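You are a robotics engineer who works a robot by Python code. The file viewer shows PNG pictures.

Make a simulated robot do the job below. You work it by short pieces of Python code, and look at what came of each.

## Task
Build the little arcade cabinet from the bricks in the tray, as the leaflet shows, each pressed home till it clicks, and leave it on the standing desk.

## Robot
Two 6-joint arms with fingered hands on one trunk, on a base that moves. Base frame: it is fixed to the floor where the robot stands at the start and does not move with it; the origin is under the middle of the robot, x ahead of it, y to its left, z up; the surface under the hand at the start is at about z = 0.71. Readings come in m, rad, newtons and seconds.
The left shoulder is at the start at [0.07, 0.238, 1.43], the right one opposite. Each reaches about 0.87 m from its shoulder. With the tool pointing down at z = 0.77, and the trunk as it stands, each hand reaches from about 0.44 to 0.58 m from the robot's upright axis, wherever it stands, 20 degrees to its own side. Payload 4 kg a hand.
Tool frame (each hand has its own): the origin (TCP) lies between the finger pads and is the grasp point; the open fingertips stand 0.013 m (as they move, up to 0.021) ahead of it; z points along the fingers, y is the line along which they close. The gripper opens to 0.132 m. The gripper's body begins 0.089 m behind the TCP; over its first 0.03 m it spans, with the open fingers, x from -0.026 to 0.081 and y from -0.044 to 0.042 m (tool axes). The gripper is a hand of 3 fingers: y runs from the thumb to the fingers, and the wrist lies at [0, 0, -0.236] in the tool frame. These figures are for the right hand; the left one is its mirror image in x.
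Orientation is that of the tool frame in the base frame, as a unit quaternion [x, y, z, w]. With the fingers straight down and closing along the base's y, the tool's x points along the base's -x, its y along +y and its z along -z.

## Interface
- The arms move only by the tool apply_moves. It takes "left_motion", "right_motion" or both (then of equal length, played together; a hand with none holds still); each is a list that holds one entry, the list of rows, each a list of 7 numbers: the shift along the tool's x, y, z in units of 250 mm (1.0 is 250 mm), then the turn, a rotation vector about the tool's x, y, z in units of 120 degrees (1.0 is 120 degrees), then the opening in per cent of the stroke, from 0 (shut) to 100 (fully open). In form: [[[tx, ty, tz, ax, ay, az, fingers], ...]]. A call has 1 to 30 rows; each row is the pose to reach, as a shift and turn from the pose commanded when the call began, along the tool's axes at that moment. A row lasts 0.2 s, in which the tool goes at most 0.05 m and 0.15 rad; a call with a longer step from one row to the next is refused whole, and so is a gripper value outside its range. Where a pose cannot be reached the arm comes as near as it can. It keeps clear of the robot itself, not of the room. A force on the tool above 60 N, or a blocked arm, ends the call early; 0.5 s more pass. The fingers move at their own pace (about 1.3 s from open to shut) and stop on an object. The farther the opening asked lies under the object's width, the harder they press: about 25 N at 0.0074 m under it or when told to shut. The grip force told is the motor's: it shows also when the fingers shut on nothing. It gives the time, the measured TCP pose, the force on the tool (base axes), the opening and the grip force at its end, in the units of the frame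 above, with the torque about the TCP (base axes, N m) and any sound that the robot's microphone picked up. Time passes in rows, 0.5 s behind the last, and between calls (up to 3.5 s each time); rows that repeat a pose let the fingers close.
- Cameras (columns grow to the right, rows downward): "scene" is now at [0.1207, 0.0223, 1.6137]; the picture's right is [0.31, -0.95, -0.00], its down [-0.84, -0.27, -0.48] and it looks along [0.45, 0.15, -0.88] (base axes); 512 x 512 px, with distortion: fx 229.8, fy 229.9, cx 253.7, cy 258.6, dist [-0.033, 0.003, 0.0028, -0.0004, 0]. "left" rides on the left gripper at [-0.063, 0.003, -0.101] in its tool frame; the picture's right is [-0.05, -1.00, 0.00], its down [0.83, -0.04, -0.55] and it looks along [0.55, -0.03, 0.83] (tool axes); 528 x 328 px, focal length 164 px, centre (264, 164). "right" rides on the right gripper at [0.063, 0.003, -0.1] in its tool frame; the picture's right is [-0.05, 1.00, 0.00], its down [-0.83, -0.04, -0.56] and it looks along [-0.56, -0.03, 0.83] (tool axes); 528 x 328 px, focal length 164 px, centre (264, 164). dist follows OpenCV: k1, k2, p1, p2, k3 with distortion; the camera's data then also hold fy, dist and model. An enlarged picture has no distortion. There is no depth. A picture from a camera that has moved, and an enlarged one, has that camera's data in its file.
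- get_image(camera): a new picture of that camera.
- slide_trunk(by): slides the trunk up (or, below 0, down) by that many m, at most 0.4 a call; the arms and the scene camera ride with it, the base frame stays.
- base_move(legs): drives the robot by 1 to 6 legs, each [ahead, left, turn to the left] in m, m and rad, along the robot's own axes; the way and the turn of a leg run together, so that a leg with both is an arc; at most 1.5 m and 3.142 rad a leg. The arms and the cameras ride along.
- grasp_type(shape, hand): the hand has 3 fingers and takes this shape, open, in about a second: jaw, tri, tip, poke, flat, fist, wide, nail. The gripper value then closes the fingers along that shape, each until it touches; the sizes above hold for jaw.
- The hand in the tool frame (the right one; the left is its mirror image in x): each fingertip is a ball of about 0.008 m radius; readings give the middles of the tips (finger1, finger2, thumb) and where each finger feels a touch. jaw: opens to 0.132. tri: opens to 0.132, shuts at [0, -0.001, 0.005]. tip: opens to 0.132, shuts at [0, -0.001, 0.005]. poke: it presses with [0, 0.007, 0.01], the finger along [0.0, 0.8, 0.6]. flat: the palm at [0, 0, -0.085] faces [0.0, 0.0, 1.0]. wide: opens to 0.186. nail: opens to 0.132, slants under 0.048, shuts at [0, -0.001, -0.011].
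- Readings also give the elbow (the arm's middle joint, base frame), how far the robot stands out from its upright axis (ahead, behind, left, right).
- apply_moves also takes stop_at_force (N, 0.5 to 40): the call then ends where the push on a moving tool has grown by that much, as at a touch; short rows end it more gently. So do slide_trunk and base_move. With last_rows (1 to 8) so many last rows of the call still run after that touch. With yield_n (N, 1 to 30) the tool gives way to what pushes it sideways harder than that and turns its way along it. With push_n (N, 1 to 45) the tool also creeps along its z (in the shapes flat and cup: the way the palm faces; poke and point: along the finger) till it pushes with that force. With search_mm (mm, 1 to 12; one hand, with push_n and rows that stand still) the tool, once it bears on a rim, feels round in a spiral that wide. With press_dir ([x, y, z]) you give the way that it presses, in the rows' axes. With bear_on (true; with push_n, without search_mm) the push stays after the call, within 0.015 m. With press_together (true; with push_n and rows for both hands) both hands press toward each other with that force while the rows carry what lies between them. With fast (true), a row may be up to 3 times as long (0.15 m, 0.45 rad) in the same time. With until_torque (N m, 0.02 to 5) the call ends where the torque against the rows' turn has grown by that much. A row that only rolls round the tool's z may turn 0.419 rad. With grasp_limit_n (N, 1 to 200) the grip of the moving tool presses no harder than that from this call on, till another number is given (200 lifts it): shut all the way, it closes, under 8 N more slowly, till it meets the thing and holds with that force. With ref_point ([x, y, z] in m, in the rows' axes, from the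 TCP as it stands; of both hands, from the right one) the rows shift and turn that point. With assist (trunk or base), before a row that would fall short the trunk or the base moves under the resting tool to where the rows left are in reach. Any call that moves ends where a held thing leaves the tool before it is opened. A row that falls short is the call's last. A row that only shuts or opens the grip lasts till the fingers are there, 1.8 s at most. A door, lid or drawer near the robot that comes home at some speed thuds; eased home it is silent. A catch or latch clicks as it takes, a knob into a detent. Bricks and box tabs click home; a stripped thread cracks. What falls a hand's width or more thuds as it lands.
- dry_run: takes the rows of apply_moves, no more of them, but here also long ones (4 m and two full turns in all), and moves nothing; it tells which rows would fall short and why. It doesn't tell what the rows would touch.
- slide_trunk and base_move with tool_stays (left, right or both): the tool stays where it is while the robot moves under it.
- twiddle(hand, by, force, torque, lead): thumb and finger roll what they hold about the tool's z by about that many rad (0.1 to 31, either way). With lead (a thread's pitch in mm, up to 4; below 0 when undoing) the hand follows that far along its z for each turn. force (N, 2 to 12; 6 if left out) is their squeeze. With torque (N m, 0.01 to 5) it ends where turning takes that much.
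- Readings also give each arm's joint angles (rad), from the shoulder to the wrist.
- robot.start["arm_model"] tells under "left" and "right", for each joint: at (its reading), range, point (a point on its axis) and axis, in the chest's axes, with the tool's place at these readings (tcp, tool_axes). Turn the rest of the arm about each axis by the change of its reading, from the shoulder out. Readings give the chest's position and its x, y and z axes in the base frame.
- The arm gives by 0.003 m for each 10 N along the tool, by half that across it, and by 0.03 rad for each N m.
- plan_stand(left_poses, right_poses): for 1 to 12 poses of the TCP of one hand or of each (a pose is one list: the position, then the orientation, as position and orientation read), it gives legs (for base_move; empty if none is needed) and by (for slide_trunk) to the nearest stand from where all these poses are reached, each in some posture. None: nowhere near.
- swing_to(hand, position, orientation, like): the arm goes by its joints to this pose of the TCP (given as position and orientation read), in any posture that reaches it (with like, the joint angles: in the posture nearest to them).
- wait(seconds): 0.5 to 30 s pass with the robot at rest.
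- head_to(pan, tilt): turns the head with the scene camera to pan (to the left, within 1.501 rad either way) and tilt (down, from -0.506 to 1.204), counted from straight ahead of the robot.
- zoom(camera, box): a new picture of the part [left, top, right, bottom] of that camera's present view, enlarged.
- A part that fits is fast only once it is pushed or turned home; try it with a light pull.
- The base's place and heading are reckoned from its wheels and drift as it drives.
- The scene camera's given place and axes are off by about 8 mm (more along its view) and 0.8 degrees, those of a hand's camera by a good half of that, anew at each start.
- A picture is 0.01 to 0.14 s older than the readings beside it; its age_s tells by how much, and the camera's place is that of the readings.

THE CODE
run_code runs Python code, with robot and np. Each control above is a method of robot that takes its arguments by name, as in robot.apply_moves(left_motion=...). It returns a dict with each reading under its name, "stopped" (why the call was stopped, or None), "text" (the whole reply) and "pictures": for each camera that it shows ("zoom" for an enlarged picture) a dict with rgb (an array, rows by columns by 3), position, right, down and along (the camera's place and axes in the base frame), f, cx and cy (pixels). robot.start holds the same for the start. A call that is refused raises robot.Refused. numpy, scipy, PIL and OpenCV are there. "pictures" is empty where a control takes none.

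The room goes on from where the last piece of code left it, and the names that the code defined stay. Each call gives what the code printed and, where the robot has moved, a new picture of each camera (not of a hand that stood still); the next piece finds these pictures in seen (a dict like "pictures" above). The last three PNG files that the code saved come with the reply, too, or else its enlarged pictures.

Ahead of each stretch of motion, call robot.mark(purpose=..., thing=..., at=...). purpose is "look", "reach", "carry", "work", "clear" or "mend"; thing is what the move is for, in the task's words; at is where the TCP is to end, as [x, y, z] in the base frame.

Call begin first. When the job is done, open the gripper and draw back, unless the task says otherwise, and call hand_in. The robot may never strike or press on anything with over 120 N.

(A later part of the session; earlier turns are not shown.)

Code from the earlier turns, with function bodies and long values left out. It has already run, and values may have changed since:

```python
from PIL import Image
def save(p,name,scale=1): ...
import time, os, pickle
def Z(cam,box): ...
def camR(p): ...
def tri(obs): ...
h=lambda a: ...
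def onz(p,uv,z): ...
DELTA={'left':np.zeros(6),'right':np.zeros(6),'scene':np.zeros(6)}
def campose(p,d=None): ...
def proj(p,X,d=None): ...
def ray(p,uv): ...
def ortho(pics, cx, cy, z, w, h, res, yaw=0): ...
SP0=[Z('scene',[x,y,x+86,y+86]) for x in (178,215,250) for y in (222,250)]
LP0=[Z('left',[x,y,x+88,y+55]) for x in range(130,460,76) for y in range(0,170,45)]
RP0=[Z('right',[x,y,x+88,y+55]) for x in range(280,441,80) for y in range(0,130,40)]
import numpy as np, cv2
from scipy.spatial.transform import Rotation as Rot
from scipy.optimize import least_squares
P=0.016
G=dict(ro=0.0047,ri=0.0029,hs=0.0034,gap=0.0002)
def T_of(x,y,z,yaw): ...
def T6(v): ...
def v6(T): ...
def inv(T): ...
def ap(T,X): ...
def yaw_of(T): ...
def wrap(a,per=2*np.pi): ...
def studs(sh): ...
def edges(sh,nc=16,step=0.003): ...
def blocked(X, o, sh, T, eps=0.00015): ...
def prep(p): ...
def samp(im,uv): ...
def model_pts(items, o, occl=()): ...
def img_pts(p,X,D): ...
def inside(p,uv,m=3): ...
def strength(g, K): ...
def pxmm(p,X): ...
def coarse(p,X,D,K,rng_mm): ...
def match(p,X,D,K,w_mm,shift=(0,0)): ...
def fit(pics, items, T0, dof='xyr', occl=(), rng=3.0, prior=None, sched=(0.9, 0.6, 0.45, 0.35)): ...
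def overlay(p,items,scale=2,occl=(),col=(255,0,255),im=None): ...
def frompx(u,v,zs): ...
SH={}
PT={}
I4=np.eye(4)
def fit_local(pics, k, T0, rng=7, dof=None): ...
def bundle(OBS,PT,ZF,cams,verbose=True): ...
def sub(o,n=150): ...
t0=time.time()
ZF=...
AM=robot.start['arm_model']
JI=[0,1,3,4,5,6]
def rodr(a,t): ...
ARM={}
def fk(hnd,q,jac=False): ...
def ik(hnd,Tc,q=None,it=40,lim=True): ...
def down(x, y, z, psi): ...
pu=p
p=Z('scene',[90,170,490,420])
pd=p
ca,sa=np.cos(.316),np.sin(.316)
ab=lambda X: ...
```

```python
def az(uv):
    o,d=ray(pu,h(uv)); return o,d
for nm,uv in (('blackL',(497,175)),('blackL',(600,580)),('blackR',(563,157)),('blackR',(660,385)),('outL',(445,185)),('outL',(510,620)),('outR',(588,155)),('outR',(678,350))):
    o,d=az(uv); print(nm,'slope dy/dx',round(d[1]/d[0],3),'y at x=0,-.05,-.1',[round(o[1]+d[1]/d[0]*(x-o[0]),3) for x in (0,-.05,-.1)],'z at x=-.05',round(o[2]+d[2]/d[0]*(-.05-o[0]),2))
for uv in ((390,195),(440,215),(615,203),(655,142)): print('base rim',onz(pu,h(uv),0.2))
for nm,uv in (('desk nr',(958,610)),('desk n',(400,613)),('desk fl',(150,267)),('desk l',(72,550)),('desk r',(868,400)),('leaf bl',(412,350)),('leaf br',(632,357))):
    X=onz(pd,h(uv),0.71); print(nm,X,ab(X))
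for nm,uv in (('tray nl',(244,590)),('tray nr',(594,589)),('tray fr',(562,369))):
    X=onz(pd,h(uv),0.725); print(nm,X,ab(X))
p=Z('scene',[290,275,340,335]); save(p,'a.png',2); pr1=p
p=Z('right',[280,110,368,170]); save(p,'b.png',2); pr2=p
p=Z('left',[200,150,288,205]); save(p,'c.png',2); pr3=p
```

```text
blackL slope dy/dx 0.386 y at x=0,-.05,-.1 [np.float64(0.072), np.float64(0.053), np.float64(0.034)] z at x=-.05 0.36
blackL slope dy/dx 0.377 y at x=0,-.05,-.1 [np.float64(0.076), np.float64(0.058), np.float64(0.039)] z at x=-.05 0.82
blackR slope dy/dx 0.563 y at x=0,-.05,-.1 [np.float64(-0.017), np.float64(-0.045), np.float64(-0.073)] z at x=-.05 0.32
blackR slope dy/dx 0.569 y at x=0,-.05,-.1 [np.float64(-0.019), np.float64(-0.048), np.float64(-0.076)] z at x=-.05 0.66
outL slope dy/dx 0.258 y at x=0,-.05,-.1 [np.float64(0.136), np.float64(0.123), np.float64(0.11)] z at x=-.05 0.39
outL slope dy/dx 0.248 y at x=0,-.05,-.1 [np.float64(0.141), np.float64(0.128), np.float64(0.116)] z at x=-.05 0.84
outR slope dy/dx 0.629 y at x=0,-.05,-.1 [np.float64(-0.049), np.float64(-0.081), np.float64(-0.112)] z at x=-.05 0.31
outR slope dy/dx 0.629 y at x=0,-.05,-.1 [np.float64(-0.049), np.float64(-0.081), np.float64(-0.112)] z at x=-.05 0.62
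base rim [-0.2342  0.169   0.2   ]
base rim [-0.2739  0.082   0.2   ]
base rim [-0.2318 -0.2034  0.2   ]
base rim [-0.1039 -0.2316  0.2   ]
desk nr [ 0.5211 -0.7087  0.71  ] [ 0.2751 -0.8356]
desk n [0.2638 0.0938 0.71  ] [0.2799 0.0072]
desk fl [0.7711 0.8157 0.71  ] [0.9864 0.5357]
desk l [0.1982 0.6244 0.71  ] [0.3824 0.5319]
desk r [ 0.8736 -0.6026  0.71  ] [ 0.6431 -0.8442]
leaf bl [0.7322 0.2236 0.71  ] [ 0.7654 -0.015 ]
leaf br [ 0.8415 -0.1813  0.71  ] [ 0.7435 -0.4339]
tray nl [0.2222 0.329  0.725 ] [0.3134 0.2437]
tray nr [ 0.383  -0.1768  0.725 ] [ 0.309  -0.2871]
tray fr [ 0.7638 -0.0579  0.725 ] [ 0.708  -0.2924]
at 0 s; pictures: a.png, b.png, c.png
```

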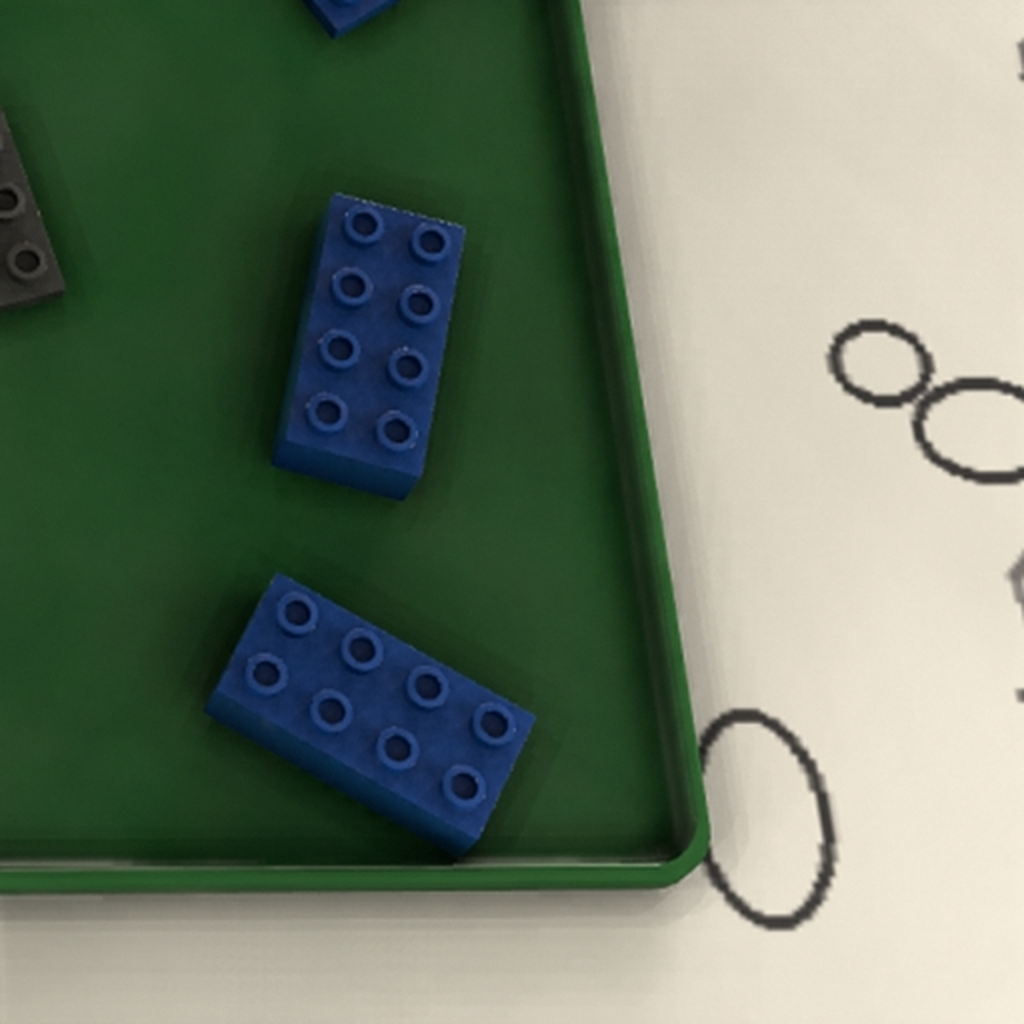

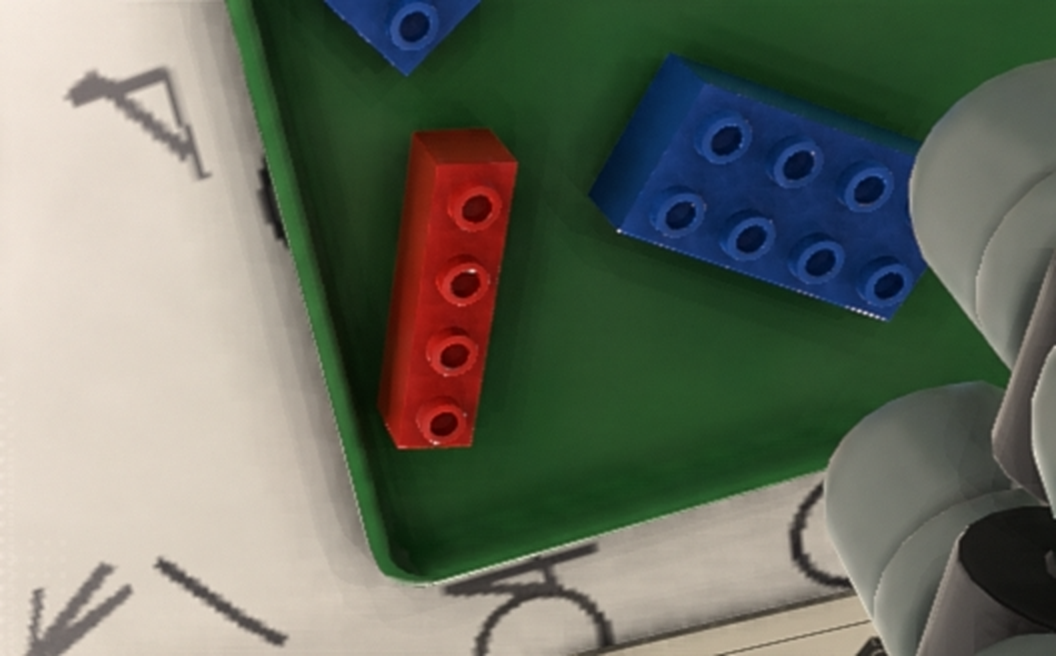

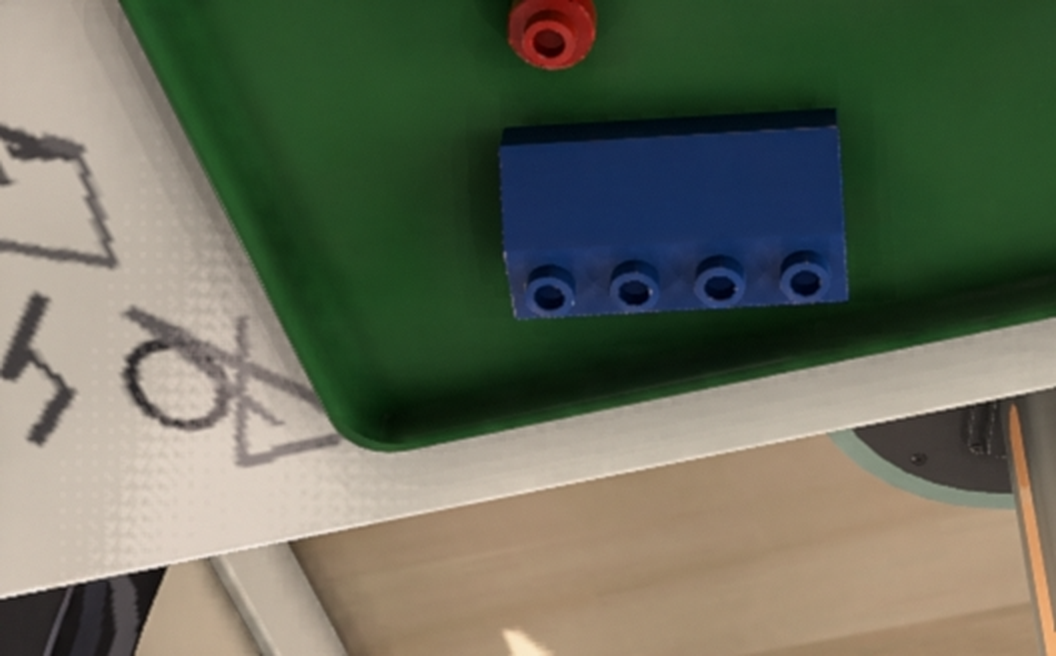

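```python
def fkb(hnd,Q):
    a=ARM[hnd]; n=len(Q); R=np.tile(np.eye(3),(n,1,1)); t=np.zeros((n,3)); W=[];Pp=[]
    for i in range(6):
        W.append(R@a['ax'][i]); Pp.append(R@a['pt'][i]+t)
        Ri=Rot.from_rotvec(np.outer(Q[:,i]-a['q0'][i],a['ax'][i])).as_matrix()
        t=t+np.einsum('nij,nj->ni',R,a['pt'][i]-Ri@a['pt'][i]); R=R@Ri
    Rt=R@a['T'][:3,:3]; pt=R@a['T'][:3,3]+t; W=np.stack(W,-1); Pp=np.stack(Pp,-1)
    return Rt,pt,np.concatenate([np.cross(W,pt[:,:,None]-Pp,axis=1),W*.3],1)
def ikb(hnd,Rc,pc,it=25):
    Q=np.tile(ARM[hnd]['q0'],(len(pc),1))
    for _ in range(it):
        Rt,pt,J=fkb(hnd,Q); e=np.c_[pc-pt,Rot.from_matrix(Rc@Rt.transpose(0,2,1)).as_rotvec()*.3]
        dq=(J.transpose(0,2,1)@np.linalg.solve(J@J.transpose(0,2,1)+2e-4*np.eye(6),e[...,None]))[...,0]
        Q=Q+dq*np.minimum(1,.4/np.abs(dq).max(1))[:,None]; Q[:,2]=np.clip(Q[:,2],.05,2.9)
    return Q,np.linalg.norm(e,axis=1)
gx=np.arange(.1,.72,.02);gy=np.arange(-.02,.8,.02);gz=np.arange(-.72,-.3,.03)
GX=np.stack(np.meshgrid(gx,gy,gz,indexing='ij'),-1).reshape(-1,3)
Q,e=ikb('left',np.tile(np.diag([-1.,1,-1]),(len(GX),1,1)),GX)
mg=np.min([ (Q[:,1]+.401)*2, (Q[:,2]-.3)*.5, 2.513-Q[:,2], (2.007-abs(Q[:,4]))*2, abs(Q[:,4])-.3, Q[:,0]+1.15],0); mg[e>2e-3]=-.2
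from scipy.interpolate import RegularGridInterpolator as RGI
MG=RGI((gx,gy,gz),mg.reshape(len(gx),len(gy),len(gz)),bounds_error=False,fill_value=-.3)
pts=[np.r_[ab(PT[k][:2,3]),z] for k in SH if k!='base' for z in (.725,.78)]+[np.r_[ab(PT['base'][:2,3])+d,z] for z in (.73,.8,.89) for d in ((.03,0),(-.03,0),(0,.03),(0,-.03))]
pts=np.array(pts); out=[]
for a0 in np.arange(0.04,.2,.02):
  for b0 in np.arange(-.6,-.1,.02):
    for ph in np.radians(np.arange(-40,41,5)):
        c,s=np.cos(ph),np.sin(ph); d=pts[:,:2]-[a0,b0]; xy=np.c_[c*d[:,0]+s*d[:,1],-s*d[:,0]+c*d[:,1]]
        for zc in (1.24,1.27,1.30,1.33):
            m=MG(np.c_[xy,pts[:,2]-zc]); out.append((m.min(),a0,b0,np.degrees(ph),zc,m[-12:].min(),m.argmin()))
out=np.array(out)
for a0 in np.unique(out[:,1]):
    o=out[out[:,1]==a0]; print(o[np.argsort(-o[:,0])[:3]])
```

```text
[[ -0.161    0.04    -0.26   -20.       1.33    -0.0292  37.    ]
 [ -0.1911   0.04    -0.28   -15.       1.33    -0.0531   8.    ]
 [ -0.1945   0.04    -0.28   -20.       1.33     0.0313  37.    ]]
[[ -0.1538   0.06    -0.3    -15.       1.33    -0.0276   8.    ]
 [ -0.2      0.06    -0.38    -5.       1.3     -0.1846   8.    ]
 [ -0.2      0.06    -0.58     0.       1.27     0.3416   8.    ]]
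[[ -0.1906   0.08    -0.3    -15.       1.33    -0.0303   3.    ]
 [ -0.1977   0.08    -0.32   -10.       1.33    -0.0614   8.    ]
 [ -0.2      0.08    -0.38    -5.       1.3     -0.1921   8.    ]]
[[ -0.1898   0.1     -0.34   -10.       1.33    -0.0137  37.    ]
 [ -0.2      0.1     -0.34   -15.       1.3      0.0352  23.    ]
 [ -0.2      0.1     -0.36   -15.       1.33     0.201   37.    ]]
[[-0.2     0.12   -0.4    -5.      1.33    0.1023  8.    ]
 [-0.2     0.12   -0.4    -5.      1.3    -0.0577  8.    ]
 [-0.2     0.12   -0.58    0.      1.24   -0.2     1.    ]]
[[-0.1834  0.14   -0.36   -5.      1.33   -0.0369  3.    ]
 [-0.1988  0.14   -0.38   -5.      1.33    0.0331  8.    ]
 [-0.1991  0.14   -0.38    0.      1.33   -0.0646  8.    ]]
[[-0.1735  0.16   -0.38    0.      1.33   -0.0513  8.    ]
 [-0.1988  0.16   -0.4     0.      1.33   -0.0043  8.    ]
 [-0.2     0.16   -0.38   -5.      1.3    -0.1142 23.    ]]
[[-0.1688  0.18   -0.4     0.      1.33    0.03    8.    ]
 [-0.2     0.18   -0.4    -5.      1.33    0.111  37.    ]
 [-0.2     0.18   -0.44   10.      1.33   -0.0651  8.    ]]
at 0 s; pictures: none, as the robot has not moved
```

```python
def stand_search(keys,zs,a0s=(.08,.1,.12,.14,.16),zcs=(1.27,1.30,1.33),top=3):
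    pts=np.array([np.r_[ab(PT[k][:2,3]),z] for k in keys for z in (.725,.78)]+[np.r_[ab(PT['base'][:2,3])+d,z] for z in zs for d in ((.025,0),(-.025,0),(0,.025),(0,-.025))])
    for a0 in a0s:
        out=[]
        for b0 in np.arange(-.6,-.1,.01):
            for ph in np.radians(np.arange(-30,31,5)):
                c,s=np.cos(ph),np.sin(ph); d=pts[:,:2]-[a0,b0]; xy=np.c_[c*d[:,0]+s*d[:,1],-s*d[:,0]+c*d[:,1]]
                for zc in zcs:
                    m=MG(np.c_[xy,pts[:,2]-zc]); out.append((m.min(),a0,b0,np.degrees(ph),zc,m[2*len(keys):].min(),m.argmin()//2))
        o=np.array(out); print(o[np.argsort(-o[:,0])[:top]])
print('A'); stand_search(['b1','b2','b3','b4'],(.73,.8),top=2)
print('B'); stand_search(['b5','yel','c1','c2','kpl','org','yrd','red','wht','kbr'],(.77,.84),top=2)
print('B+'); stand_search(['b5','yel','c1','c2','kpl','org','yrd','red','wht','kbr','k1','k2','lbl'],(.77,.86),top=2)
print('C'); stand_search(['k1','k2','lbl','bpl','slp','r14'],(.8,.89),top=2,zcs=(1.3,1.33,1.36))
```

```text
A
[[  0.3582   0.08    -0.42   -10.       1.33     0.5932   3.    ]
 [  0.3579   0.08    -0.41   -10.       1.33     0.5846   3.    ]]
[[ 0.3592  0.1    -0.42   -5.      1.33    0.5857  3.    ]
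 [ 0.3588  0.1    -0.41   -5.      1.33    0.577   3.    ]]
[[ 0.3585  0.12   -0.44    0.      1.33    0.5986  3.    ]
 [ 0.3583  0.12   -0.43    0.      1.33    0.5873  1.    ]]
[[ 0.3552  0.14   -0.45    5.      1.33    0.5624  3.    ]
 [ 0.3545  0.14   -0.46    5.      1.33    0.5796  3.    ]]
[[ 0.3692  0.16   -0.55    5.      1.33    0.5678  1.    ]
 [ 0.3654  0.16   -0.56    5.      1.33    0.5567  3.    ]]
B
[[  0.2469   0.08    -0.2    -15.       1.33     0.2474   7.    ]
 [  0.1971   0.08    -0.21   -15.       1.33     0.259    7.    ]]
[[  0.2501   0.1     -0.24   -10.       1.33     0.2519   0.    ]
 [  0.2295   0.1     -0.25   -10.       1.33     0.2615   0.    ]]
[[ 0.1945  0.12   -0.27   -5.      1.33    0.1945 13.    ]
 [ 0.1751  0.12   -0.28   -5.      1.33    0.2542  0.    ]]
[[ 0.197   0.14   -0.28   -5.      1.33    0.2094  7.    ]
 [ 0.1485  0.14   -0.29   -5.      1.33    0.2669  7.    ]]
[[ 0.2014  0.16   -0.31    0.      1.33    0.2014 13.    ]
 [ 0.1715  0.16   -0.32    0.      1.33    0.2703  0.    ]]
B+
[[  0.1312   0.08    -0.16   -20.       1.33     0.1312  16.    ]
 [  0.1306   0.08    -0.23   -10.       1.33     0.1306  16.    ]]
[[  0.133    0.1     -0.24   -10.       1.33     0.133   16.    ]
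 [  0.1291   0.1     -0.25   -10.       1.33     0.1291  16.    ]]
[[ 0.1358  0.12   -0.27   -5.      1.33    0.1358 16.    ]
 [ 0.1321  0.12   -0.28   -5.      1.33    0.1321 16.    ]]
[[ 0.1461  0.14   -0.28   -5.      1.33    0.1461 16.    ]
 [ 0.1361  0.14   -0.29   -5.      1.33    0.1361 15.    ]]
[[ 0.1397  0.16   -0.32    0.      1.33    0.1397 15.    ]
 [ 0.1353  0.16   -0.31    0.      1.33    0.1353 16.    ]]
C
[[ 0.2422  0.08   -0.51    0.      1.3     0.2543  5.    ]
 [ 0.2411  0.08   -0.52    0.      1.3     0.3091  5.    ]]
[[ 0.2353  0.1    -0.51    0.      1.33    0.4434  5.    ]
 [ 0.2346  0.1    -0.5     0.      1.33    0.3882  5.    ]]
[[ 0.3134  0.12   -0.5     0.      1.33    0.445   5.    ]
 [ 0.3128  0.12   -0.49    0.      1.33    0.4064  5.    ]]
[[ 0.2965  0.14   -0.51    5.      1.33    0.2965  9.    ]
 [ 0.2944  0.14   -0.49    0.      1.36    0.4495  5.    ]]
[[ 0.3372  0.16   -0.51    5.      1.33    0.377   4.    ]
 [ 0.3196  0.16   -0.5     5.      1.33    0.3196  9.    ]]
at 0 s; pictures: none, as the robot has not moved
```

```python
for z in (0.715,0.72,0.725,0.73):
    print(z,'left outer',[ab(onz(pr3,h(uv),z))[0].round(4) for uv in ((430,448),(1050,317))],'scene outer',[ab(onz(pr1,h(uv),z))[0].round(4) for uv in ((10,890),(650,888))],'scene inner',[ab(onz(pr1,h(uv),z))[0].round(4) for uv in ((10,867),(650,865))])
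    print('   right rim: R cam outer',[ab(onz(pr2,h(uv),z)).round(4) for uv in ((225,5),(372,560))],'scene outer',[ab(onz(pr1,h(uv),z)).round(4) for uv in ((582,10),(708,820))])
    print('   left rim: L cam outer',[ab(onz(pr3,h(uv),z)).round(4) for uv in ((120,3),(325,410))], 'far rim R cam',ab(onz(pr2,h((800,477)),z)))
im=ortho(SP0,0.47,0.16,0.726,0.62,0.46,0.0005,yaw=0.316); Image.fromarray(im).save('a.png')
```

```text
0.715 left outer [np.float64(0.3054), np.float64(0.306)] scene outer [np.float64(0.3115), np.float64(0.3104)] scene inner [np.float64(0.3166), np.float64(0.3154)]
   right rim: R cam outer [array([ 0.5658, -0.2921]), array([ 0.7037, -0.2923])] scene outer [array([ 0.524 , -0.2943]), array([ 0.3252, -0.2934])]
   left rim: L cam outer [array([0.4211, 0.2526]), array([0.321, 0.253])] far rim R cam [ 0.716  -0.1963]
0.72 left outer [np.float64(0.3094), np.float64(0.31)] scene outer [np.float64(0.3105), np.float64(0.3094)] scene inner [np.float64(0.3155), np.float64(0.3143)]
   right rim: R cam outer [array([ 0.5641, -0.2925]), array([ 0.7001, -0.2927])] scene outer [array([ 0.5217, -0.2927]), array([ 0.324 , -0.2918])]
   left rim: L cam outer [array([0.4233, 0.2502]), array([0.3248, 0.2505])] far rim R cam [ 0.7122 -0.1981]
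0.725 left outer [np.float64(0.3134), np.float64(0.314)] scene outer [np.float64(0.3095), np.float64(0.3083)] scene inner [np.float64(0.3144), np.float64(0.3133)]
   right rim: R cam outer [array([ 0.5624, -0.2929]), array([ 0.6964, -0.2931])] scene outer [array([ 0.5195, -0.2912]), array([ 0.3229, -0.2903])]
   left rim: L cam outer [array([0.4255, 0.2477]), array([0.3286, 0.248 ])] far rim R cam [ 0.7084 -0.1999]
0.73 left outer [np.float64(0.3174), np.float64(0.318)] scene outer [np.float64(0.3084), np.float64(0.3073)] scene inner [np.float64(0.3133), np.float64(0.3122)]
   right rim: R cam outer [array([ 0.5607, -0.2933]), array([ 0.6928, -0.2935])] scene outer [array([ 0.5173, -0.2896]), array([ 0.3218, -0.2887])]
   left rim: L cam outer [array([0.4276, 0.2452]), array([0.3323, 0.2455])] far rim R cam [ 0.7046 -0.2016]
at 0 s; pictures: a.png
```

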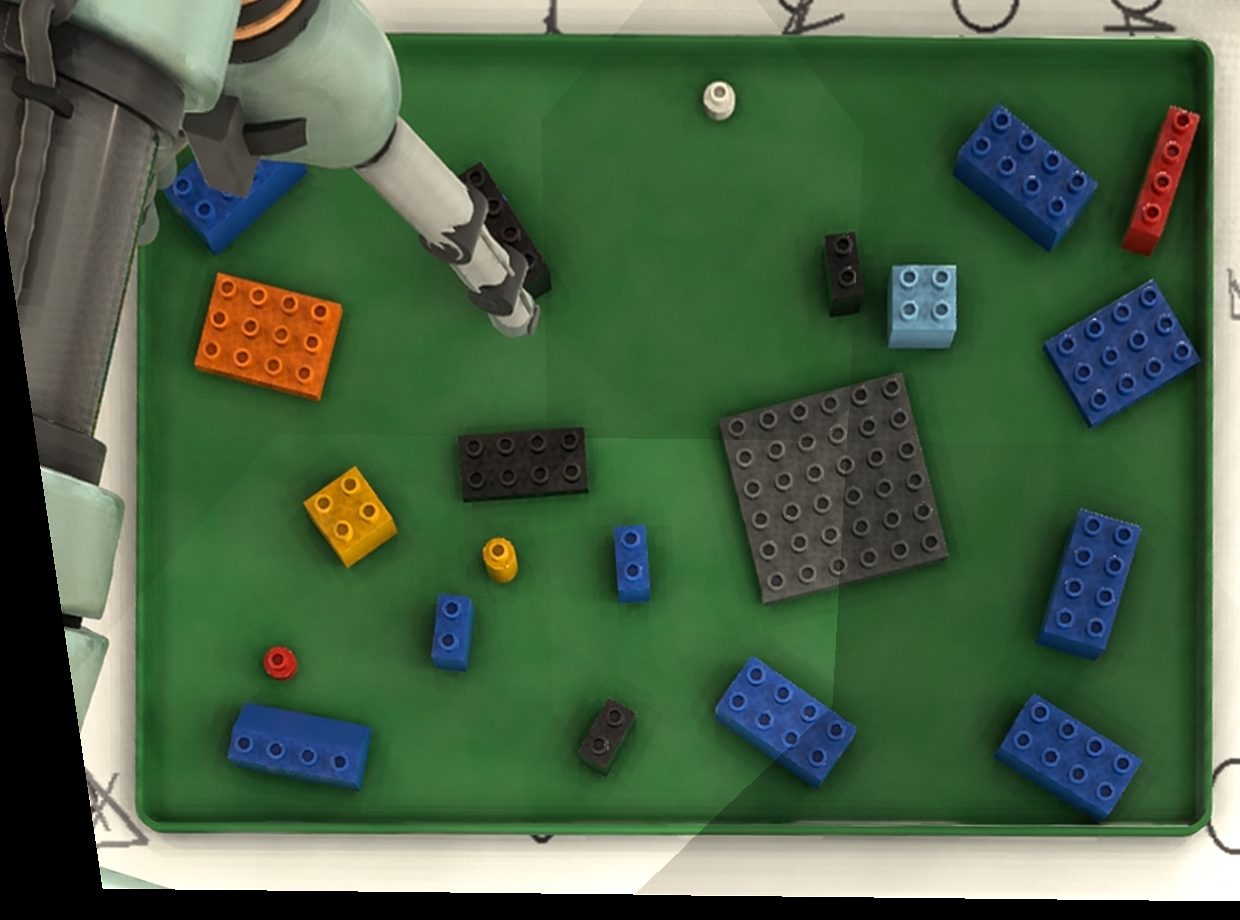

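```python
LOG=[]; ST={'r':robot.start}
def note(r,tag=''):
    ST['r']=r; LOG.append((tag,{k:v for k,v in r.items() if k!='pictures'})); return r
def leg_to(a,b,ph,cur):
    x=a*ca-b*sa; y=a*sa+b*ca; th=wrap(.316+ph-cur[2]); c,s=np.cos(cur[2]),np.sin(cur[2])
    d=np.array([c*(x-cur[0])+s*(y-cur[1]),-s*(x-cur[0])+c*(y-cur[1])])
    if abs(th)>1e-4: d=np.linalg.solve(np.array([[np.sin(th),np.cos(th)-1],[1-np.cos(th),np.sin(th)]])/th,d)
    return [float(d[0]),float(d[1]),float(th)]
leg=leg_to(0.10,-0.43,0,robot.start['robot x, y, heading']); print(leg)
robot.mark(purpose='reach',thing='blue 2x4 brick',at=[0.3715,0.0406,0.74])
r=note(robot.base_move(legs=[leg]),'baseA'); print(r['text'])
if not r['stopped']:
    r=note(robot.slide_trunk(by=-0.10),'trunk'); print(r['text'])
```

```text
[0.1665362596989942, -0.4115260673115472, 0.31999999999999984]
time: 3.3
left_position: [0.5655, 0.0101, 0.9271]
left_orientation: [-0.163, 0.987, 0.0, 0.0]
left_ft_force: [-0.7, -0.3, -0.2]
left_wrist_torque: [-0.02, 0.0, -0.01]
left_gripper_width: 0.1319
left_grasp_force: 0.0
left_shape: jaw
left_fingertips: [[-0.0122, 0.0737, 0.0055], [0.0123, 0.0746, 0.0047], [-0.0005, -0.0753, 0.0046]]
left_joint angles: [0.07, 0.075, 0.0, 1.761, 0.079, -1.831, 1.585]
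left_elbow: [0.2674, -0.0883, 1.1129]
right_position: [0.841, -0.3507, 0.9691]
right_orientation: [-0.163, 0.987, 0.0, -0.001]
right_ft_force: [0.1, -0.1, -0.2]
right_wrist_torque: [0.01, 0.0, -0.01]
right_gripper_width: 0.1319
right_grasp_force: 0.1
right_shape: jaw
right_fingertips: [[0.0126, 0.0741, 0.005], [-0.0122, 0.0743, 0.0049], [0.0, -0.0741, 0.0038]]
right_joint angles: [0.567, -0.143, 0.0, 1.183, -0.124, -1.752, -1.515]
right_elbow: [0.5451, -0.4743, 1.1775]
trunk travel left (down, up): [-0.875, 0.065]
robot x, y, heading: [0.23, -0.3746, 0.328]
stands out: [0.622, 0.267, 0.343, 0.3]
chest position: [0.2365, -0.3754, 1.4289]
chest axes: [[0.9472, 0.3205, -0.0025], [-0.3205, 0.9472, -0.0002], [0.0023, 0.001, 1.0]]
head pan, tilt: [0.316, 1.072]
time: 5.1
left_position: [0.5639, 0.0092, 0.8276]
left_orientation: [-0.163, 0.987, -0.001, 0.0]
left_ft_force: [0.4, 1.0, -0.1]
left_wrist_torque: [-0.02, -0.03, 0.01]
left_gripper_width: 0.1319
left_grasp_force: 0.0
left_shape: jaw
left_fingertips: [[-0.0122, 0.0737, 0.0055], [0.0123, 0.0746, 0.0047], [-0.0005, -0.0753, 0.0046]]
left_joint angles: [0.072, 0.075, 0.0, 1.763, 0.079, -1.833, 1.587]
left_elbow: [0.2657, -0.0874, 1.0117]
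right_position: [0.8426, -0.3503, 0.8701]
right_orientation: [-0.163, 0.987, 0.0, 0.0]
right_ft_force: [0.3, -0.1, 1.2]
right_wrist_torque: [0.02, 0.0, 0.02]
right_gripper_width: 0.1319
right_grasp_force: 0.0
right_shape: jaw
right_fingertips: [[0.0126, 0.0741, 0.005], [-0.0122, 0.0743, 0.0049], [0.0, -0.0741, 0.0038]]
right_joint angles: [0.569, -0.145, 0.0, 1.185, -0.124, -1.754, -1.515]
right_elbow: [0.5458, -0.4732, 1.077]
trunk travel left (down, up): [-0.775, 0.165]
robot x, y, heading: [0.2301, -0.3746, 0.328]
stands out: [0.622, 0.267, 0.343, 0.299]
chest position: [0.2362, -0.3751, 1.3287]
chest axes: [[0.9472, 0.3206, -0.0024], [-0.3206, 0.9472, -0.0003], [0.0022, 0.0011, 1.0]]
head pan, tilt: [0.316, 1.072]
at 5 s; pictures: scene, right, left
```

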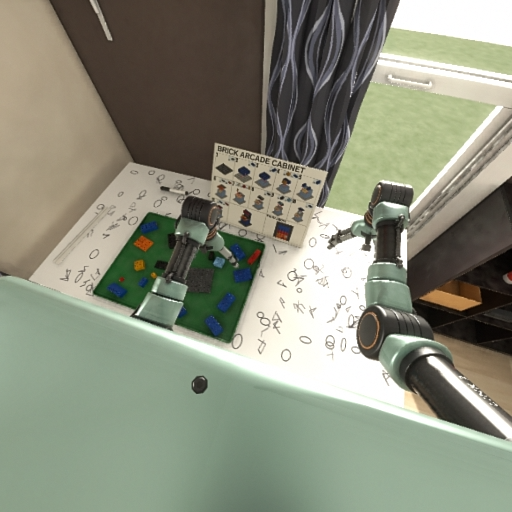

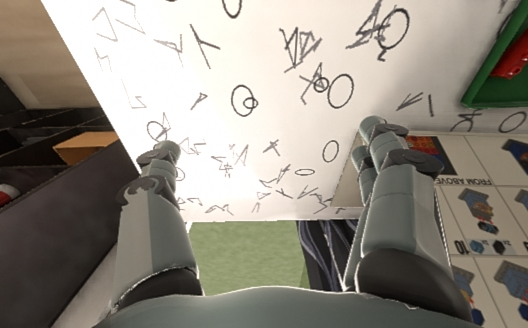

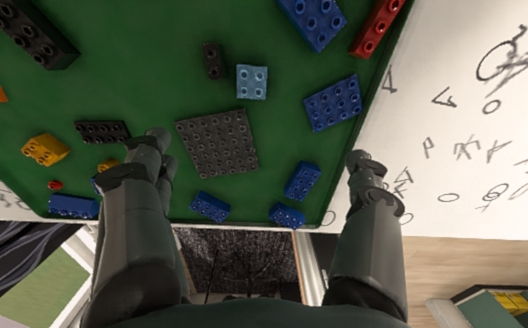

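```python
def Tread(r,hnd='left'):
    T=np.eye(4); T[:3,:3]=Rot.from_quat(r[hnd+'_orientation']).as_matrix(); T[:3,3]=r[hnd+'_position']; return T
def Tgiven(p):
    T=np.eye(4); T[:3,:3]=camR(p); T[:3,3]=p['position']; return T
XN=[inv(Tread(robot.start))@Tgiven(robot.start['pictures']['left']),inv(Tread(ST['r']))@Tgiven(seen['left'])]
print([v6(x) for x in XN])
XNOM=T6((v6(XN[0])+v6(XN[1]))/2)      # tool -> camera as given
W=np.eye(4)                            # reckoned frame -> map frame
def campose(p,d=None):
    if d is None and 'T' in p: return p['T'][:3,3],p['T'][:3,:3]
    if d is None: d=DELTA[p['cam']]
    T=p.get('W',I4)@Tgiven(p)@T6(d); return T[:3,3],T[:3,:3]
def Z(cam,box):
    r=robot.zoom(camera=cam,box=[float(b) for b in box]); p=r['pictures']['zoom']; p['cam']=cam; p['box']=box; p['W']=W.copy()
    return p
def fit(pics,items,T0,dof='xyr',occl=(),rng=3.0,prior=None,sched=(0.9,0.6,0.45,0.35),nmax=700):
    cen=np.mean([T[:3,3]+[0,0,sh[2]] for sh,T in items],0); C=np.eye(4); C[:3,3]=cen; Ci=inv(C)
    free={'xy':[0,1],'xyz':[0,1,2],'xyr':[0,1,5],'xyzr':[0,1,2,5],'xyzt':[0,1,2,3,4],'all':[0,1,2,3,4,5]}[dof]
    def pose(x):
        v=np.zeros(6); v[free]=x; return T0@C@T6(v)@Ci
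    x=np.zeros(len(free)); sig=np.array(prior if prior is not None else [.01,.01,.01,.2,.2,.3])[free]; cache={}
    for it,w in enumerate(sched):
        T=pose(x); obs=[]
        if it==1: cache={}
        for p in pics:
            o,R=campose(p); key=tuple(np.round(o,5))
            if key not in cache:
                X,D,K=model_pts([(sh,T@Ti) for sh,Ti in items],o,occl); cache[key]=(ap(inv(T),X),D@T[:3,:3],K)
            X,D,K=cache[key]; X=ap(T,X); D=D@T[:3,:3].T
            fr=(X-o)@R[:,2]>0.02; X,D,K=X[fr],D[fr],K[fr]
            if len(X)<5: continue
            fr=inside(p,proj(p,X)); 
            if fr.sum()<8: continue
            X,D,K=X[fr],D[fr],K[fr]
            if len(X)>nmax: i=np.random.RandomState(it).permutation(len(X))[:nmax]; X,D,K=X[i],D[i],K[i]
            sh_=coarse(p,X,D,K,rng)[0] if (it==0 and rng>0) else (0,0)
            i,uv,n,wt=match(p,X,D,K,w,sh_)
            if len(i): obs.append(dict(p=p,X=ap(inv(T),X[i]),uv=uv,n=n,w=wt,K=K[i],s=pxmm(p,X),tot=len(X),o=o,R=R))
        if not obs: return T0,dict(n=0,obs=[],rms=9,inl=0,sd=np.ones(len(free)),x=x)
        def rr(T,o):
            Y=(ap(T,o['X'])-o['o'])@o['R']; p=o['p']; return ((p['f']*Y[:,:2]/Y[:,2:]+[p['cx'],p['cy']]-o['uv'])*o['n']).sum(1)
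        def res(x):
            T=pose(x); return np.concatenate([rr(T,o)*o['w'] for o in obs]+[x/sig*.5])
        sm=np.mean([o['s'] for o in obs])
        r=least_squares(res,x,loss='soft_l1' if it==0 else 'cauchy',f_scale=max(.4,.12*sm),x_scale=np.array([1e-3]*3+[.02]*3)[free],max_nfev=20); x=r.x
    T=pose(x); e=np.concatenate([rr(T,o)/max(o['s'],2.5) for o in obs])
    for o in obs: o['e']=rr(T,o)/o['s']
    sd=np.sqrt(np.abs(np.diag(np.linalg.pinv(r.jac.T@r.jac))))*max(.4,.12*sm)
    return T,dict(n=len(e),obs=obs,rms=float(np.median(np.abs(e))),inl=float((np.abs(e)<.2).sum()/sum(o['tot'] for o in obs)),sd=sd,x=x)
def box_for(base,X,m=6):
    uv=proj(base,X); H,Wd=base['rgb'].shape[:2]; lo=np.maximum(uv.min(0)-m,0); hi=np.minimum(uv.max(0)+m,[Wd,H]); c=(lo+hi)/2
    s=min(1,max((hi[0]-lo[0])/Wd,(hi[1]-lo[1])/H,1/6)); hw=np.array([Wd,H])*s/2; c=np.clip(c,hw,np.array([Wd,H])-hw)
    return [*(c-hw),*(c+hw)]
def corners(sh,T):
    a,b=sh[0]*P/2,sh[1]*P/2; return ap(T,[[x,y,z] for x in (-a,a) for y in (-b,b) for z in (0,sh[2]+.0034)])
def full(cam):
    p=robot.get_image(camera=cam)['pictures'][cam]; p['cam']=cam; p['W']=W.copy(); return p
def setT(pics,T):
    for p in pics: p['T']=T.copy()
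def camT(p):
    T=np.eye(4); T[:3,3],T[:3,:3]=campose(p); return T
LOOSE=[k for k in SH if k!='base']; BUILT={'base':np.eye(4)}   # BUILT: poses in the base plate's frame
def static(skip=()): return [(SH[k],PT[k]) for k in LOOSE if k not in skip]+[(SH[k],PT['base']@T) for k,T in BUILT.items() if k not in skip]
f=full('left'); tiles=[Z('left',[x,y,x+176,y+109]) for x in (0,176,352) for y in (0,109)]+[Z('left',[x,170,x+176,279]) for x in (20,176)]
for k in ('base','lbl','bpl','b3'):
    T,inf=fit_local(tiles,k,PT[k],rng=14); print(k,(T[:2,3]-PT[k][:2,3])*1000,np.degrees(yaw_of(T)-yaw_of(PT[k])),inf['inl'])
Image.fromarray(overlay(f,static(),2)).save('a.png')
```

```text
[array([-0.0624,  0.0041, -0.1008, -0.4519,  0.477 , -1.5732]), array([-0.0652,  0.0034, -0.1022, -0.453 ,  0.4759, -1.5701])]
base [ 4.2991 -3.464 ] -0.07322961952963881 0.6073113207547169
lbl [ 5.0736 -3.526 ] -0.10858447310626687 0.7708333333333334
bpl [ 5.1666 -4.2021] -0.03543588887010695 0.7290322580645161
b3 [ 4.0643 -4.4955] -0.13998514977215015 0.5178826895565093
at 5 s; pictures: a.png
```

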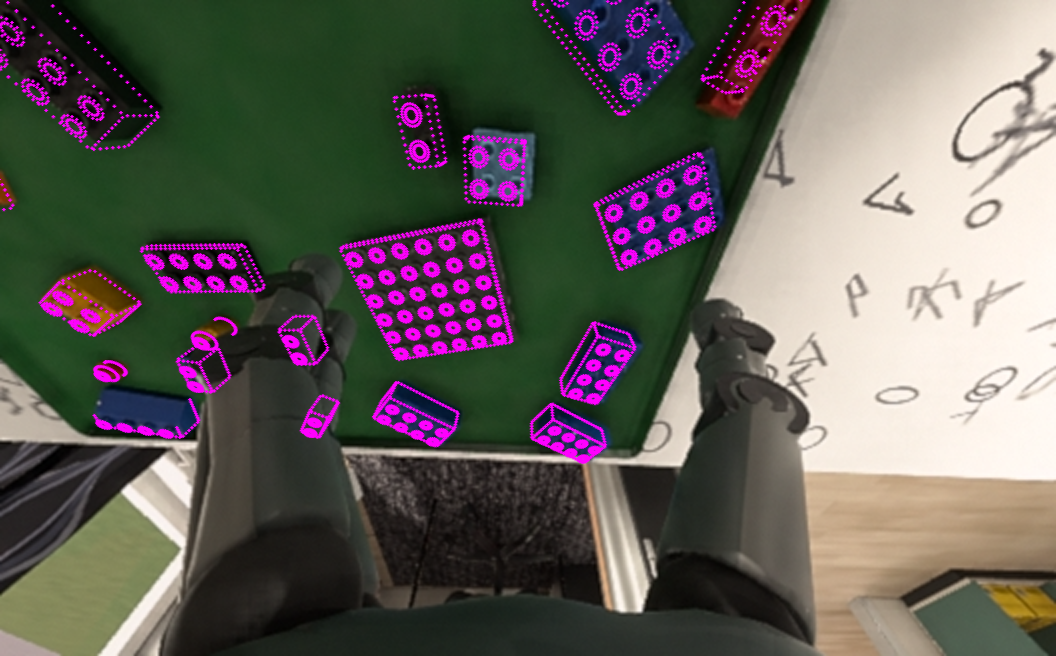

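```python
PT['r14']=PT['r14']@T_of(-.016,0,0,0)
print(f['position'],seen['left']['position'],tiles[0]['position'],tiles[5]['position'])
def pnp(pics,items,rng=2.0,pre=None,occl=(),prior=(.004,.004,.004,.02,.02,.02),nmax=500):
    # moves the pictures' camera so that the mapped items fit
    T0=I4 if pre is None else pre
    C,inf=fit(pics,items,T0,'all',rng=rng,prior=list(prior),occl=occl,nmax=nmax)
    Tc=inv(C)@camT(pics[0]); setT(pics,Tc); return Tc,inf
t0=time.time()
Tc,inf=pnp(tiles,static(),pre=T_of(.0047,-.0039,0,0)); print(inf['n'],inf['rms'],inf['inl'],inf['sd']*1000,time.time()-t0)
Tc,inf=pnp(tiles,static(),rng=0); print(inf['n'],inf['rms'],inf['inl'],inf['sd']*1000,inf['x']*1000)
Tn=Tgiven(f)@T6(DELTA['left']); print('cam shift',(Tc[:3,3]-Tn[:3,3])*1000,'rot',Rot.from_matrix(Tc[:3,:3]@Tn[:3,:3].T).as_rotvec()*1000)
for k in SH:
    T,inf=fit_local(tiles,k,PT[k],rng=2)
    if T is not None: print(k,((T[:2,3]-PT[k][:2,3])*1000).round(2),round(np.degrees(yaw_of(T)-yaw_of(PT[k])),2),round(inf['inl'],2),[round(float(np.median(np.concatenate([o['e'][o['K']==q] for o in inf['obs']]+[[0]]))),2) for q in range(5)])
Image.fromarray(np.vstack([overlay(tiles[i],static(),2) for i in (2,3)])).save('a.png')
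```

```text
[0.6245 0.0336 0.9298] [0.6245 0.0336 0.9298] [0.6245 0.0336 0.9298] [0.6245 0.0336 0.9298]
2563 0.1527879007893317 0.5392652510953826 [0.0112 0.0127 0.0153 0.1383 0.1548 0.0637] 1.3224430084228516
2562 0.15137052851850236 0.5369059656218402 [0.0112 0.0127 0.0153 0.1381 0.1545 0.0637] [ 0.0009 -0.0001  0.0011 -0.0021  0.0158 -0.0015]
cam shift [-5.5781  3.4201 -1.2898] rot [ 0.6033 -1.7228 -0.074 ]
base [-0.01 -0.06] -0.03 0.74 [-0.16, 0.0, -0.19, 0.07, -0.08]
b1 [0.25 0.35] 0.01 0.47 [-0.57, 0.11, 0.28, 0.0, -0.05]
b2 [0.28 0.47] 0.24 0.48 [-0.42, 0.16, 0.43, 0.13, 0.11]
b3 [-0.08  0.06] -0.21 0.54 [-0.3, 0.14, 0.0, -0.17, 0.08]
b4 [ 0.02 -0.04] 0.03 0.93 [-0.05, -0.03, 0.04, -0.04, 0.12]
yel [-0.13 -0.04] 0.23 0.63 [-0.21, 0.12, -0.09, 0.12, 0.23]
c1 [ 3.64 -1.79] -6.4 0.12 [-0.16, 0.27, 0.01, 0.1, 0.15]
c2 [-0.35  0.26] -2.32 0.34 [-0.17, 0.09, -0.12, 0.03, 0.5]
kpl [0.01 0.03] 0.07 0.46 [-0.3, 0.1, -0.02, -0.03, 0.02]
yrd [-0.12 -0.06] 0.0 0.31 [-0.16, 0.22, 0.01, 0.0, 0.06]
red [-0.02  0.16] 0.0 0.48 [-0.3, 0.22, -0.03, 0.0, 0.03]
kbr [-0.04 -0.07] -0.06 0.68 [-0.16, -0.01, 0.14, 0.1, 0.1]
k1 [ 4.68 -1.61] 4.74 0.14 [-0.03, -0.01, 0.0, -0.06, -0.09]
k2 [ 0.02 -0.01] 0.18 0.66 [-0.01, -0.06, 0.08, 0.03, 0.13]
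lbl [0.01 0.02] -0.07 0.88 [-0.1, -0.04, 0.12, 0.0, 0.1]
bpl [0.02 0.03] -0.04 0.74 [-0.09, -0.02, 0.02, 0.1, -0.07]
slp [-0.17  0.37] -0.54 0.42 [-0.34, 0.24, -0.47, -0.17, 0.69]
r14 [ 0.08 -0.03] 0.01 0.8 [-0.08, -0.03, 0.09, 0.0, 0.07]
at 5 s; pictures: a.png
```

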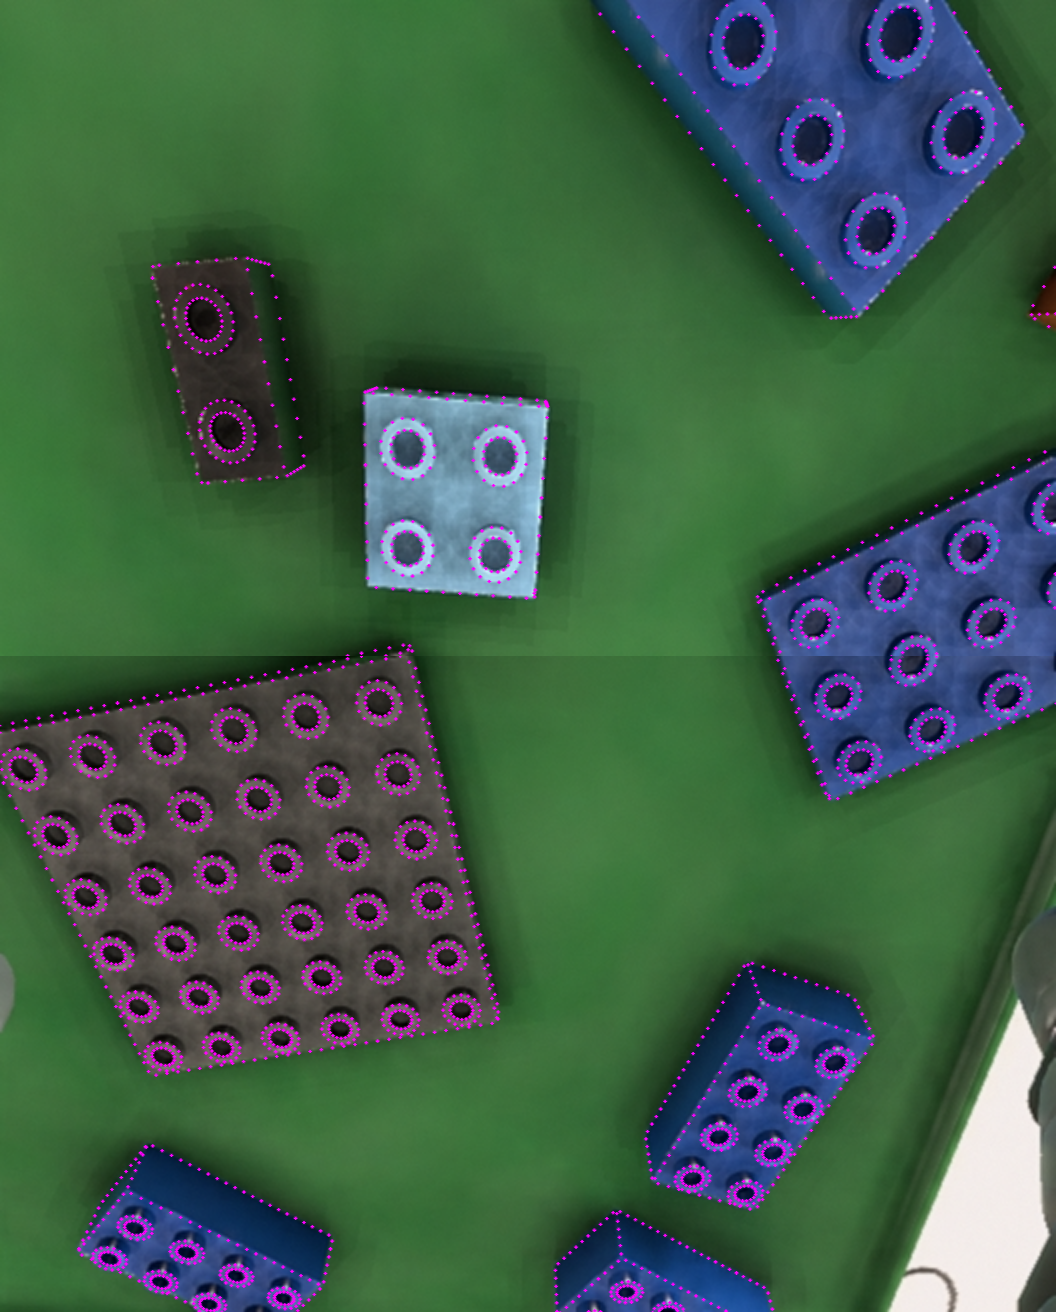

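```python
G['ri']=0.0028
XNOM[:3,3]=[-0.063,0.003,-0.101]
XH=XNOM@T6(DELTA['left'])      # tool -> true camera, best estimate
def draw_balls(p,tips,Xh,im,scale=2,r=.008,col=(255,255,0)):
    for t in tips:
        c=ap(inv(Xh),t); n=c/np.linalg.norm(c); e1=np.cross(n,[0,1,0]); e1/=np.linalg.norm(e1); e2=np.cross(n,e1)
        a=np.linspace(0,2*np.pi,40); Y=c+r*(np.outer(np.cos(a),e1)+np.outer(np.sin(a),e2))
        for u in (p['f']*Y[:,:2]/Y[:,2:]+[p['cx'],p['cy']])*scale-.5:
            if abs(u).max()<5000: cv2.circle(im,(int(u[0]*16),int(u[1]*16)),24,col,-1,cv2.LINE_AA,4)
    return im
def up(p,s=2,g=1.0):
    return cv2.resize((255*(p['rgb']/255.)**g).astype(np.uint8),None,fx=s,fy=s,interpolation=cv2.INTER_CUBIC)
pa=Z('left',[105,115,215,183]); pb=Z('left',[315,135,425,203])
tips=np.array([[-.012,.074,.005],[.012,.074,.005],[0,-.075,.004]])
Image.fromarray(np.vstack([draw_balls(p,tips,XH,up(p,2,.6)) for p in (pa,pb)])).save('a.png')
Tc0=Tc.copy(); r=ST['r']; print(v6(Tc@inv(XH))[:3],Tread(r)[:3,3],Tgiven(f)@inv(XNOM))
```

```text
[0.5604 0.0139 0.8274] [0.5639 0.0092 0.8276] [[-0.9474 -0.32    0.0001  0.5658]
 [-0.32    0.9474 -0.0018  0.0104]
 [ 0.0005 -0.0018 -1.      0.8288]
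 [ 0.      0.      0.      1.    ]]
at 5 s; pictures: a.png
```

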